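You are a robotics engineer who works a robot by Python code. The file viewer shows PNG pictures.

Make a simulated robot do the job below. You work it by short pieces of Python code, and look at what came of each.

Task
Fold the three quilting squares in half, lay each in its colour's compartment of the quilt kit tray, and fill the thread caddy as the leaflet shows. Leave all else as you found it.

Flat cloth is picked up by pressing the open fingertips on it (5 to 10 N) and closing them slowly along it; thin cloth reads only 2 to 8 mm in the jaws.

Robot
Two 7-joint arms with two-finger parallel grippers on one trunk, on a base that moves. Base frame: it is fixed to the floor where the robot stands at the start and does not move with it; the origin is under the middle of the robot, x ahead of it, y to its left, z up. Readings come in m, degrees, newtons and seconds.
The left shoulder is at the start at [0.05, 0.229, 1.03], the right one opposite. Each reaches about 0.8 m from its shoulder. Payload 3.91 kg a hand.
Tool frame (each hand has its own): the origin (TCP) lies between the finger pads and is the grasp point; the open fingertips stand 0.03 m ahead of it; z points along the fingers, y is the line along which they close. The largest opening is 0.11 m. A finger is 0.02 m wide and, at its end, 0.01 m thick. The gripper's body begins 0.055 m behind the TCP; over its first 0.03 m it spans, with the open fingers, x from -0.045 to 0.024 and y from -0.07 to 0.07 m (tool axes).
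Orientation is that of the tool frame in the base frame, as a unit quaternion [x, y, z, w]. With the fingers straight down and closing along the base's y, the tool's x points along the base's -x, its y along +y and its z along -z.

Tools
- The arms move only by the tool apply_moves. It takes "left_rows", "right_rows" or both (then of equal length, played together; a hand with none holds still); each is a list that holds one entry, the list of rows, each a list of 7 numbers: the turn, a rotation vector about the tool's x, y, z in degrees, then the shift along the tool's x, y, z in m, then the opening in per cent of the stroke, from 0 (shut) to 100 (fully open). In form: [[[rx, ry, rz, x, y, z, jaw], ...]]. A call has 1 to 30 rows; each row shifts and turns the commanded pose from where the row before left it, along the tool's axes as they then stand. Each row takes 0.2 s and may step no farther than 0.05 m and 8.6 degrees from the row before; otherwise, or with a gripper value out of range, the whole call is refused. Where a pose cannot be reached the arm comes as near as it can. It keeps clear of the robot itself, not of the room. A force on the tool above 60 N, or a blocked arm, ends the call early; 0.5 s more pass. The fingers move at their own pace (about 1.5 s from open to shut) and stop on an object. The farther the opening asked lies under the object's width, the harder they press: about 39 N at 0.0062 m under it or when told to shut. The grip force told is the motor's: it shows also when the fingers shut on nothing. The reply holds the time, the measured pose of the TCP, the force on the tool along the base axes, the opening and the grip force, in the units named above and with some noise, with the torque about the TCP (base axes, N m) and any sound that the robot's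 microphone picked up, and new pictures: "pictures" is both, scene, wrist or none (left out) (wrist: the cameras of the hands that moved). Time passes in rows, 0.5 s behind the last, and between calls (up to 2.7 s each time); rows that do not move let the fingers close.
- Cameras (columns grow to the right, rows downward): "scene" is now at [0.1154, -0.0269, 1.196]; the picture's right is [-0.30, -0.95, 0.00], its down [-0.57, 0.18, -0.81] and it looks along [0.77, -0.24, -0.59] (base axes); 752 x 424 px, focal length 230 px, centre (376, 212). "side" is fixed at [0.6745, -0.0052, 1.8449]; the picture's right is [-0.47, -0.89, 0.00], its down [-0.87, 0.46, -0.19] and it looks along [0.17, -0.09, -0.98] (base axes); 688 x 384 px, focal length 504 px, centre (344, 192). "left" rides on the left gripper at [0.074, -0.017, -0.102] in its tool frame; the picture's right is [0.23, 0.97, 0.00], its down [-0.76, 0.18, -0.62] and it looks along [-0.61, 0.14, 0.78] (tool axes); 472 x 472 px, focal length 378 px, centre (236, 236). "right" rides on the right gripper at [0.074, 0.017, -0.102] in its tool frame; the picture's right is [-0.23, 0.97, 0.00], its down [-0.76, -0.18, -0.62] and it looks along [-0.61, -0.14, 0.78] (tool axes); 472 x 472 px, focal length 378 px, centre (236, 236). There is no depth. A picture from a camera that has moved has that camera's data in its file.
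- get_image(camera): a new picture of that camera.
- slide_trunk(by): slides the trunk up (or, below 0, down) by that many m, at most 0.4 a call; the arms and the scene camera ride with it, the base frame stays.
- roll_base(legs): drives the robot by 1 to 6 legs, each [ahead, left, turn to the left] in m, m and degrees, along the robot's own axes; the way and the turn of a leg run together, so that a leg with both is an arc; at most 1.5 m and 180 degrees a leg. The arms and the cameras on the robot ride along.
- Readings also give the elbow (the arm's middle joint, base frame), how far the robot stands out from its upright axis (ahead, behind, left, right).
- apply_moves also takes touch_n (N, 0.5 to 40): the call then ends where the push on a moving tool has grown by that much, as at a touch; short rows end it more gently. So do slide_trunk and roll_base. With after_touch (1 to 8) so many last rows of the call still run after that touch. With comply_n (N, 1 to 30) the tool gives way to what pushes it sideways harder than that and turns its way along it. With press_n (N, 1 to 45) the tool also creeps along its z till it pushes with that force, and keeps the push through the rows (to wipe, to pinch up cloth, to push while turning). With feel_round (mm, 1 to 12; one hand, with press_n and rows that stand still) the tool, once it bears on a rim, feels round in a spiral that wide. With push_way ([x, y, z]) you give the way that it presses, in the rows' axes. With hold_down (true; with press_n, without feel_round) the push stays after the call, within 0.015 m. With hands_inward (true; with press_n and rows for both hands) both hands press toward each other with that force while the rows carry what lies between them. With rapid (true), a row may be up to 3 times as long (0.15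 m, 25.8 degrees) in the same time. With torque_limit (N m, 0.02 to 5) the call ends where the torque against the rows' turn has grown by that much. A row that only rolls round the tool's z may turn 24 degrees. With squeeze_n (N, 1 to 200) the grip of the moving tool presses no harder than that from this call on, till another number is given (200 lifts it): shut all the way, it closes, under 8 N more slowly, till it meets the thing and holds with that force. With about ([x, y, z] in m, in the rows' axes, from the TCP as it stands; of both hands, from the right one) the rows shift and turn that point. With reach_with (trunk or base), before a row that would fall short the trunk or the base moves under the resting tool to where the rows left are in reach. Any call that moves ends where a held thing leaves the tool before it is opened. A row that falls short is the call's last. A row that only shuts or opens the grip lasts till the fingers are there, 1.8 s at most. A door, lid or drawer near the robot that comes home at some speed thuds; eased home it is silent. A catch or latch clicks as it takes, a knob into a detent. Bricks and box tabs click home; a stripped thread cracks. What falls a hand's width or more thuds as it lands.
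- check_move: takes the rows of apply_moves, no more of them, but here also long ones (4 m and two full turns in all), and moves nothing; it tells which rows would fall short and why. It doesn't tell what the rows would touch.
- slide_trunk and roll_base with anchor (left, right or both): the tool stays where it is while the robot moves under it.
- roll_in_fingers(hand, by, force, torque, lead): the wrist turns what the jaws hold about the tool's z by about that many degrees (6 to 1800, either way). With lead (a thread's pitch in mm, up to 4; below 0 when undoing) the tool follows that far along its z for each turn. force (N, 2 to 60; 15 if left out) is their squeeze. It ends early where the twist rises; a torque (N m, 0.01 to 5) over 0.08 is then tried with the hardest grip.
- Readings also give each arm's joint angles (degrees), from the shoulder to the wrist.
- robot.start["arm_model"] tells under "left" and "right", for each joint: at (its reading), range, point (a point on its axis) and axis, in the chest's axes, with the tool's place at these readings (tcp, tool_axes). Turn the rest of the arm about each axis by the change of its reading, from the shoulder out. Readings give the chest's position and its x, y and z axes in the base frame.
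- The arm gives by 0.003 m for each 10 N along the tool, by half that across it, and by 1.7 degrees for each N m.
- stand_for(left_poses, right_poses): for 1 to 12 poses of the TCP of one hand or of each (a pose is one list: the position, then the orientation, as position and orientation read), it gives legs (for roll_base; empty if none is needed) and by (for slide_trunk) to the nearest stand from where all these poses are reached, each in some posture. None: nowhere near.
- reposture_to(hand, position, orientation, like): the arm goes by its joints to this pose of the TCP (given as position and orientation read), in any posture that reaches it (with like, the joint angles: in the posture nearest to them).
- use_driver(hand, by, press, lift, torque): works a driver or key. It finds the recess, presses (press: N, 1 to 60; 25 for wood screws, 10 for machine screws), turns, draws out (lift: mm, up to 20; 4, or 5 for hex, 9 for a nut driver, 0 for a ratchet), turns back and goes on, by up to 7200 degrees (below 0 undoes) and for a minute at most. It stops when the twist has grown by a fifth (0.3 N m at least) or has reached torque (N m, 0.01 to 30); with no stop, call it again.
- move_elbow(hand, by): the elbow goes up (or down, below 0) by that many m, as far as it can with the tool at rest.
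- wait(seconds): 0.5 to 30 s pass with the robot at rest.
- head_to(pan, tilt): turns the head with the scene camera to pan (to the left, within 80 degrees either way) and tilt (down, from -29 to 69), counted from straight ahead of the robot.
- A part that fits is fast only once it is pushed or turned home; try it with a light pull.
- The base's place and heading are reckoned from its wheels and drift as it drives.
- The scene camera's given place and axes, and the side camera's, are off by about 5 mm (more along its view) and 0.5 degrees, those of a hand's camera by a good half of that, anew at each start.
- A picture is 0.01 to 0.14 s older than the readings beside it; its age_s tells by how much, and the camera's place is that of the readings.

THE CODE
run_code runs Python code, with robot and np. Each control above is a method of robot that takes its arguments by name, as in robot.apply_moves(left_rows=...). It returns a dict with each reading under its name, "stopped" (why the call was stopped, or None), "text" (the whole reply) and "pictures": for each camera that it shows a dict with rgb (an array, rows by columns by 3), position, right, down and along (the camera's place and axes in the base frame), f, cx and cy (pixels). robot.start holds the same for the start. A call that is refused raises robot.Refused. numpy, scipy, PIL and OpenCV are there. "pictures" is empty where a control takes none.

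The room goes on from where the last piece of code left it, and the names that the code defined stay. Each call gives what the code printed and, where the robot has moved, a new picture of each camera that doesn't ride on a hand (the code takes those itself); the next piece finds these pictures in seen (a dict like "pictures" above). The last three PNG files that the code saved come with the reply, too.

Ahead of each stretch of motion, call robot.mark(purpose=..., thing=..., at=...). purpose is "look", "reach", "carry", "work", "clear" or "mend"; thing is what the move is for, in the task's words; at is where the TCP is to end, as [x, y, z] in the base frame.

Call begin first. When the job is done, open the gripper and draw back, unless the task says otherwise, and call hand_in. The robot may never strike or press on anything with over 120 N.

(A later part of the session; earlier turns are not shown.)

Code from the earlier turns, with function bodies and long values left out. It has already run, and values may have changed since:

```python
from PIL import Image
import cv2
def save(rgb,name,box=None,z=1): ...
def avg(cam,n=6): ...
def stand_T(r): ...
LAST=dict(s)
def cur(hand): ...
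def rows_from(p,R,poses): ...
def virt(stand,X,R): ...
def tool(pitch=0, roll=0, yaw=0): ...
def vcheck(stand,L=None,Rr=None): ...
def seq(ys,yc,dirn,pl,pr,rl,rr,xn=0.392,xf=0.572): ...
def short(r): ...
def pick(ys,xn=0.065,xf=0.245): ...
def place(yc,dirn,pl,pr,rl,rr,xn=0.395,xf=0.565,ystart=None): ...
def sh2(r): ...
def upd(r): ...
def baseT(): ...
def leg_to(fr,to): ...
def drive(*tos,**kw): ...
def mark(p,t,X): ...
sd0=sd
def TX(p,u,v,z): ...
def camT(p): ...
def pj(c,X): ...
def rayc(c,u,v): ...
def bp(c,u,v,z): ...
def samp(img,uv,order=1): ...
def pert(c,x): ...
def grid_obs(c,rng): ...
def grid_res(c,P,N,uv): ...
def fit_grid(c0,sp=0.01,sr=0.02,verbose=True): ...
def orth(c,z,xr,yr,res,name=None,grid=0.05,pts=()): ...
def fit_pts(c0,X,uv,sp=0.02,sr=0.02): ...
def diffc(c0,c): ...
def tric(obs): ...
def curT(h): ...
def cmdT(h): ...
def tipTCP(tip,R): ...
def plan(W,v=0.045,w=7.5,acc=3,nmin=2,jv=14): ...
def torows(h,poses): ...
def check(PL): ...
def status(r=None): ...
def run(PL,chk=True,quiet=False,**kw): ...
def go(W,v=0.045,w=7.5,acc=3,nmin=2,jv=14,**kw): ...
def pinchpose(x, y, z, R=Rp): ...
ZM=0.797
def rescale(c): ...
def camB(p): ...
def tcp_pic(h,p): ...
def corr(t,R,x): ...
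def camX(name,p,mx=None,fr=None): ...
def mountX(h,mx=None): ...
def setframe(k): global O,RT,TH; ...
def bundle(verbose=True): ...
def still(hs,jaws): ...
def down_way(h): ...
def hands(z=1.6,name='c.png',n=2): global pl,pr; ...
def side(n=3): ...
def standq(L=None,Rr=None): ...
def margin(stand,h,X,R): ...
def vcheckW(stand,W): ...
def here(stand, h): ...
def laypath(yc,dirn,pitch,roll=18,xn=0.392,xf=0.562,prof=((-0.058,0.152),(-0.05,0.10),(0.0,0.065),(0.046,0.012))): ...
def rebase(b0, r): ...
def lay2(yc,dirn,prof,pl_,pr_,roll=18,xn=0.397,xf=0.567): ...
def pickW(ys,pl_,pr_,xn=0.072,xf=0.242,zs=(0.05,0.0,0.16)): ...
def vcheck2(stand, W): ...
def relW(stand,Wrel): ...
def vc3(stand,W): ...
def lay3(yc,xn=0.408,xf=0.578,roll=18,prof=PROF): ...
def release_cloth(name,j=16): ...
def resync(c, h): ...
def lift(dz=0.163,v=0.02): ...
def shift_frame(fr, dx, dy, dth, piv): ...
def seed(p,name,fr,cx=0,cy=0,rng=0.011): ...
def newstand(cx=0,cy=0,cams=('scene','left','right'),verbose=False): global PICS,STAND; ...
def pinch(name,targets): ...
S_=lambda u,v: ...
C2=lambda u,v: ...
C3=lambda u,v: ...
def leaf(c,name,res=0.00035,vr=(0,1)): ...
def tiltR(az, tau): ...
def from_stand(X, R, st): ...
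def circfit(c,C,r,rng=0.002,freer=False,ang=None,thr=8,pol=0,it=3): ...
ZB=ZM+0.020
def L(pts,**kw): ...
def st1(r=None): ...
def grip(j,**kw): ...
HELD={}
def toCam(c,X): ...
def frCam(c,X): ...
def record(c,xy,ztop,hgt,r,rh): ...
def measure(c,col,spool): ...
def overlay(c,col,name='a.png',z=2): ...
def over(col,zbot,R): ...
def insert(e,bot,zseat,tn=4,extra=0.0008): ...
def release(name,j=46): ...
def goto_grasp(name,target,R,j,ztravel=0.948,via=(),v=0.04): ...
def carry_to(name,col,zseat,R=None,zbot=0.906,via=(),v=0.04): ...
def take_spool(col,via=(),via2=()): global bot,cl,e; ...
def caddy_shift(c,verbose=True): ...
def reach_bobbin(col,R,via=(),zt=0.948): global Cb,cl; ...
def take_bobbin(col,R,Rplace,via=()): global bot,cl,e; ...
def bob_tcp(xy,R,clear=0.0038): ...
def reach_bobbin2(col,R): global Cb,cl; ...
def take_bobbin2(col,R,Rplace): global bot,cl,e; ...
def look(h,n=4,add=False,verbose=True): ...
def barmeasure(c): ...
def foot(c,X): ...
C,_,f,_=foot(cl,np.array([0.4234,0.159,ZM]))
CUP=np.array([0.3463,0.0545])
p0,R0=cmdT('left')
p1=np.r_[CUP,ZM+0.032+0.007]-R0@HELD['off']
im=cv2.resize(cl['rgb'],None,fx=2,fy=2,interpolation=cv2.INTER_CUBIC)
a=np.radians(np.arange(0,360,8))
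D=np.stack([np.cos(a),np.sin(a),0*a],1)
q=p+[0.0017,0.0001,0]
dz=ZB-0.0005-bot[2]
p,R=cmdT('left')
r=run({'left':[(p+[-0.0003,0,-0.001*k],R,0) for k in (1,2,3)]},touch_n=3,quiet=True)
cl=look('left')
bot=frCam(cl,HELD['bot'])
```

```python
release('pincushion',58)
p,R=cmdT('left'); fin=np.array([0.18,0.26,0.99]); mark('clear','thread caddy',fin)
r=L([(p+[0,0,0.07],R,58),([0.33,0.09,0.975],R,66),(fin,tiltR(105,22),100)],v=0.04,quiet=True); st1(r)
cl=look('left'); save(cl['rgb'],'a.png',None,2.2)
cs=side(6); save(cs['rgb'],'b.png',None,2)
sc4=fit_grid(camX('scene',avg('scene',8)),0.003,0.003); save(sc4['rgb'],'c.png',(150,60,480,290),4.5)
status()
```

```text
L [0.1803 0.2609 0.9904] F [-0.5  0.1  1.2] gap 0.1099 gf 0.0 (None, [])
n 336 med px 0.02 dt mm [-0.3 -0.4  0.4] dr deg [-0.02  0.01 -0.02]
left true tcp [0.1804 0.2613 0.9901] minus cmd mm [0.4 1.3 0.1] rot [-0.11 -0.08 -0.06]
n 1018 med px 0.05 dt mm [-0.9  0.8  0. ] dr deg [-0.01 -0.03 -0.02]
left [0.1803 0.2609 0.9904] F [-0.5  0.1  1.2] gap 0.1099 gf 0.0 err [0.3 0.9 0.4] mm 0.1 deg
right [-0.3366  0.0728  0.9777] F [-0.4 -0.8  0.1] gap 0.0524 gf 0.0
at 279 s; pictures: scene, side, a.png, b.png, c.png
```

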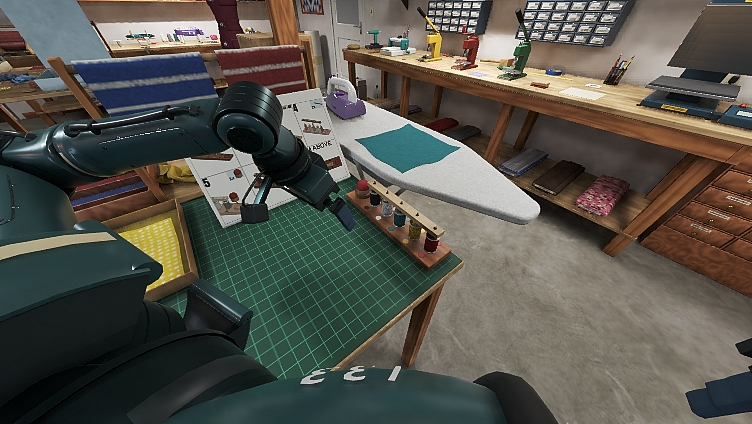

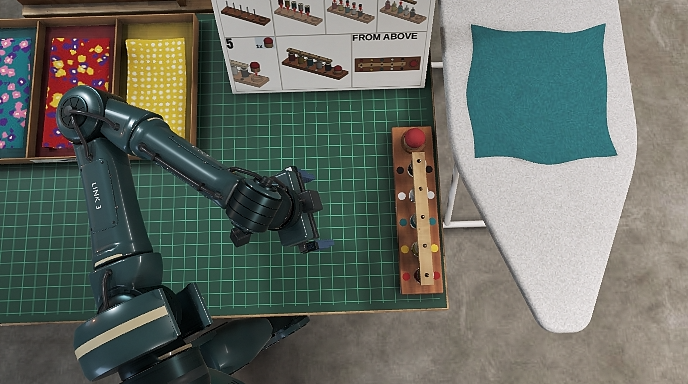

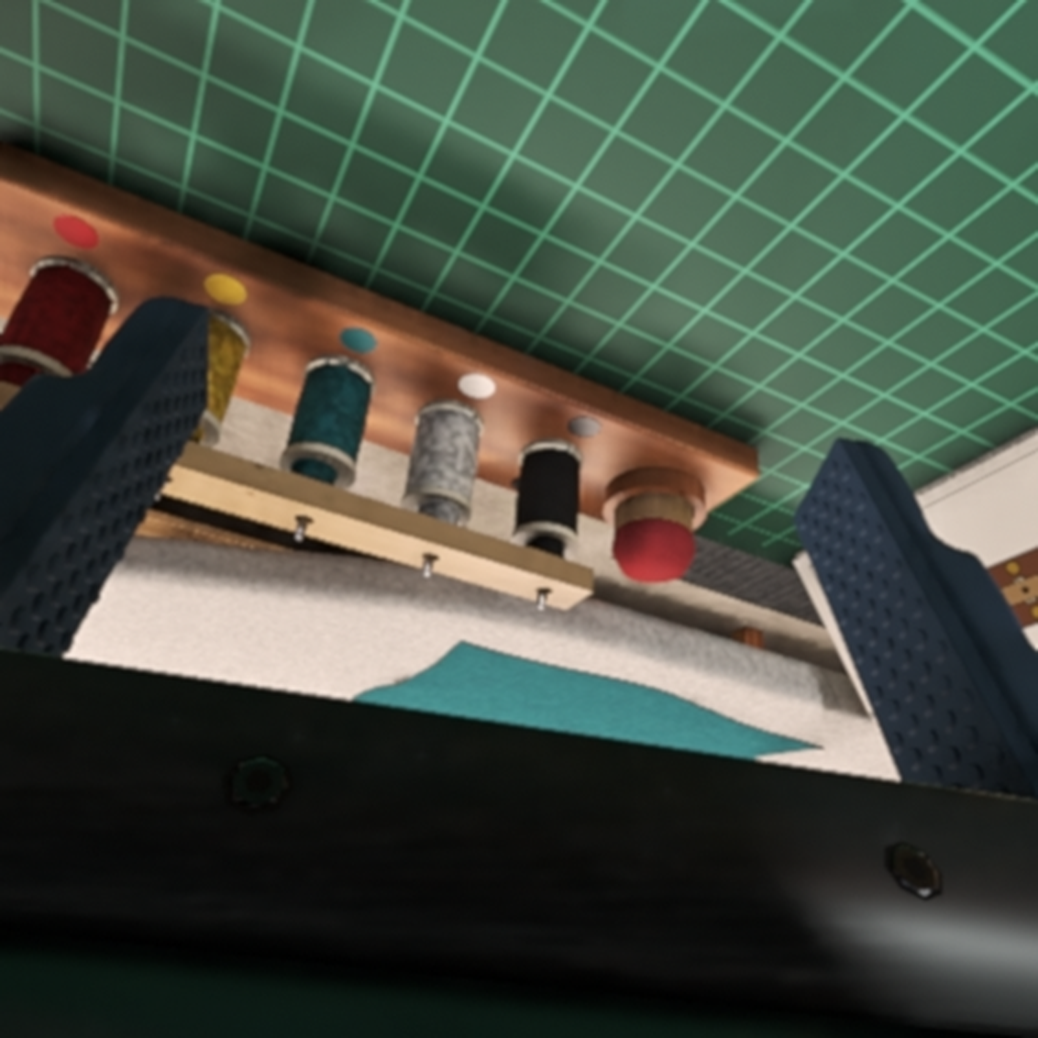

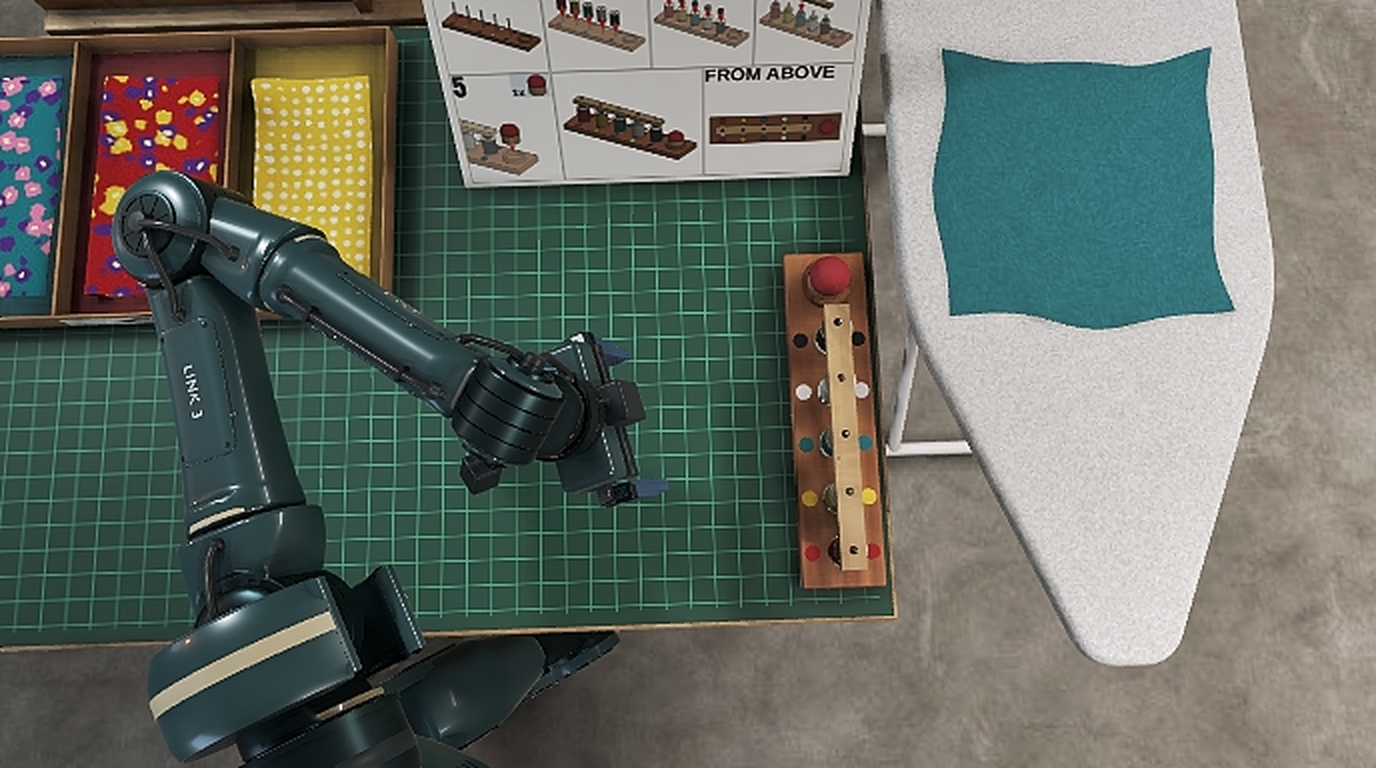

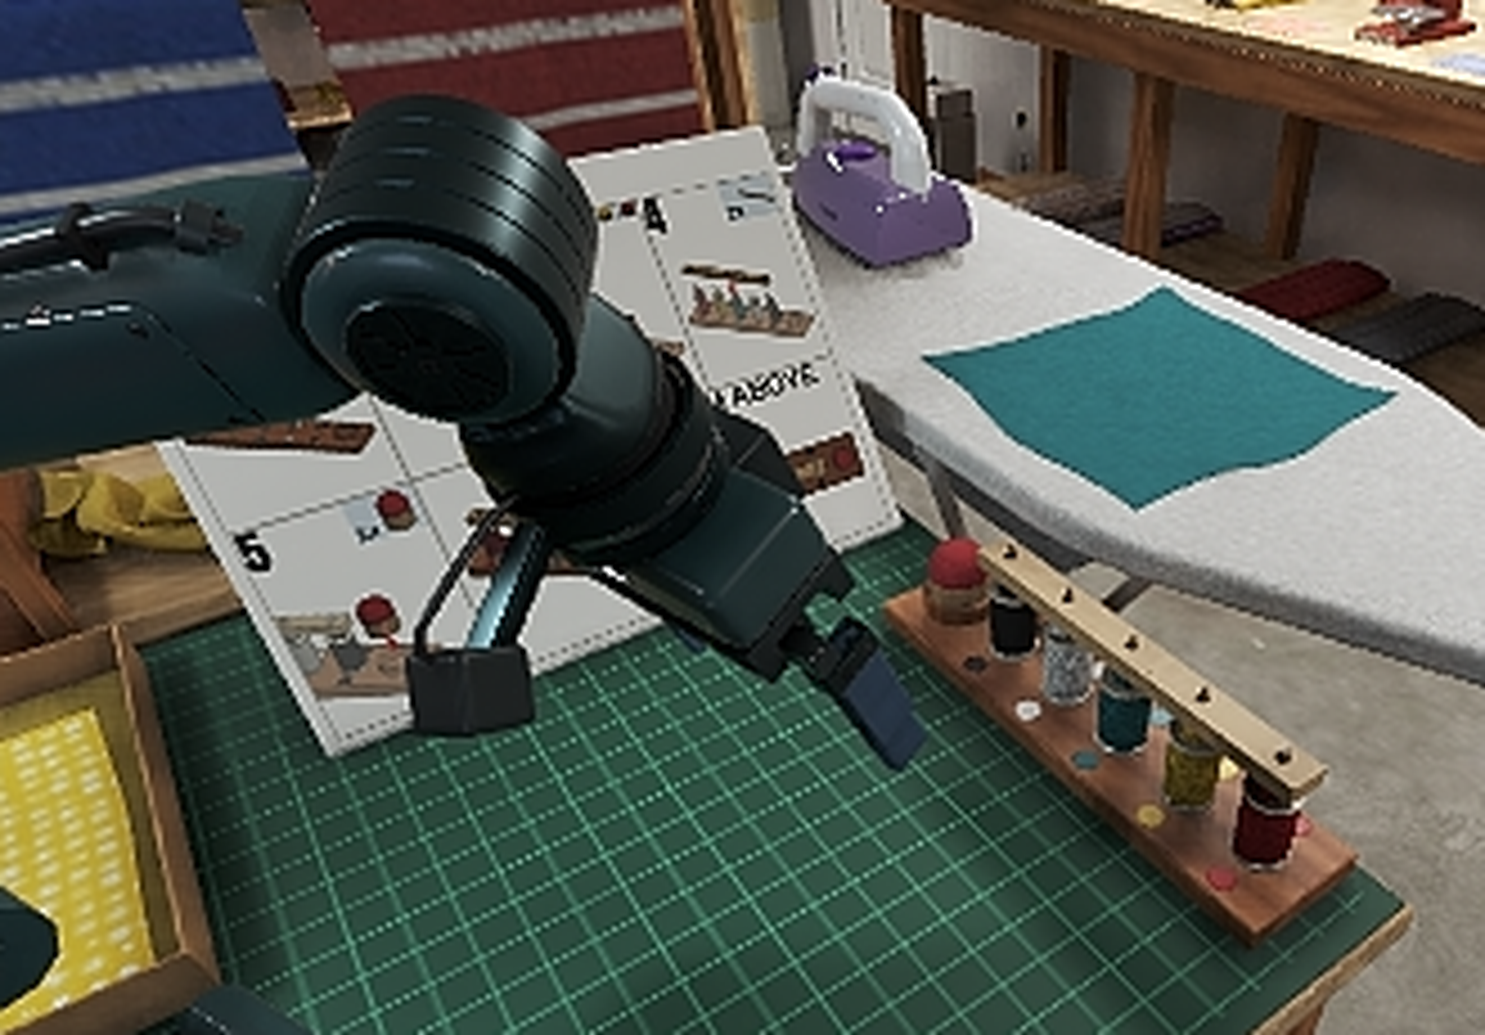

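```python
g0=cv2.cvtColor(sd0['rgb'],cv2.COLOR_RGB2GRAY).astype(np.float32); g1=cv2.cvtColor(cs['rgb'],cv2.COLOR_RGB2GRAY).astype(np.float32)
for n,(x0,y0,x1,y1) in dict(leaflet=(225,5,425,95),tray_back=(0,8,200,30),tray_right=(188,10,205,100),board=(450,10,640,330),caddy_end=(395,286,450,300)).items():
    print(n,np.round(cv2.phaseCorrelate(g0[y0:y1,x0:x1],g1[y0:y1,x0:x1])[0],2))
d=np.abs(sd0['rgb'].astype(int)-cs['rgb']).max(-1); save(np.clip(d*3,0,255).astype(np.uint8),'a.png',None,2)
```

```text
leaflet [0.01 0.01]
tray_back [-0.04  0.01]
tray_right [0.27 0.12]
board [0.05 0.07]
caddy_end [0.5  0.49]
at 279 s; pictures: a.png
```

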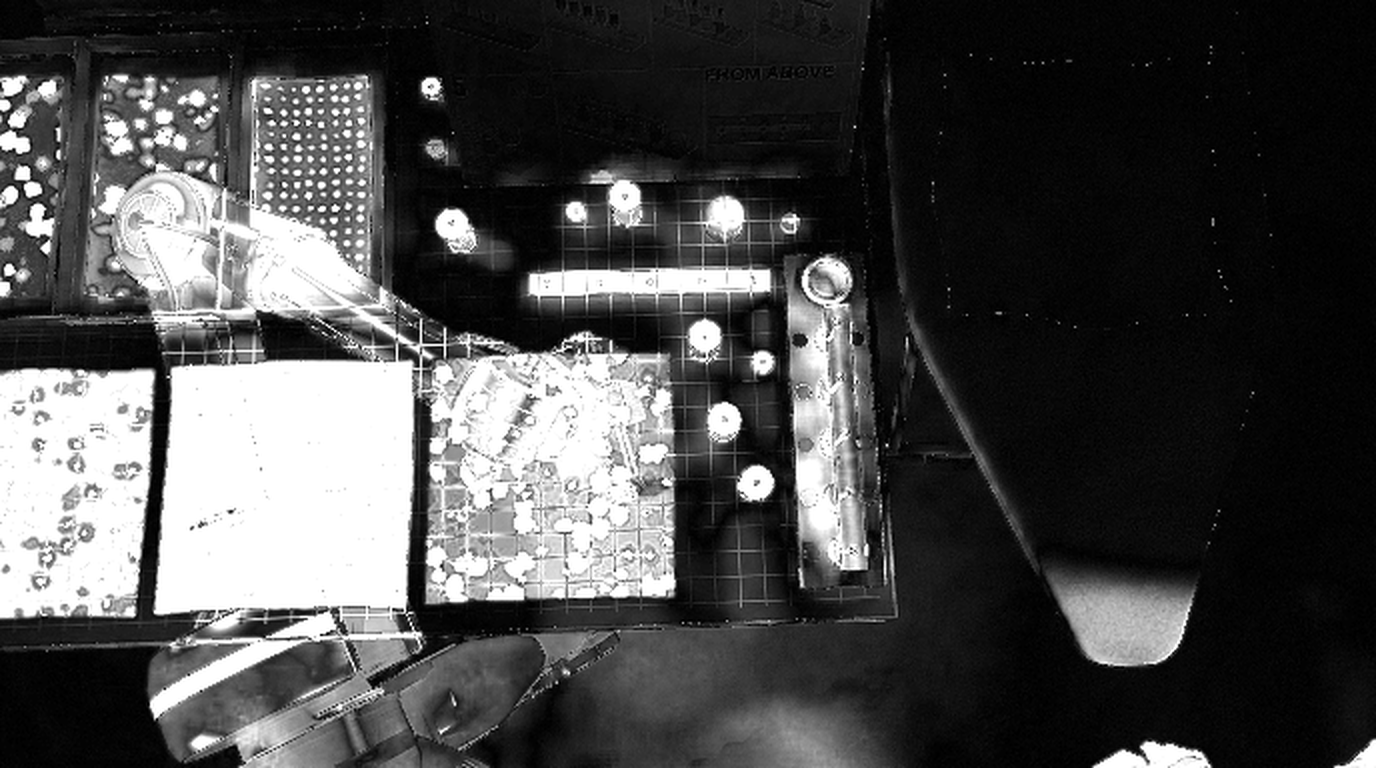

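Request:
hand_in()

```text
Handed in.
```

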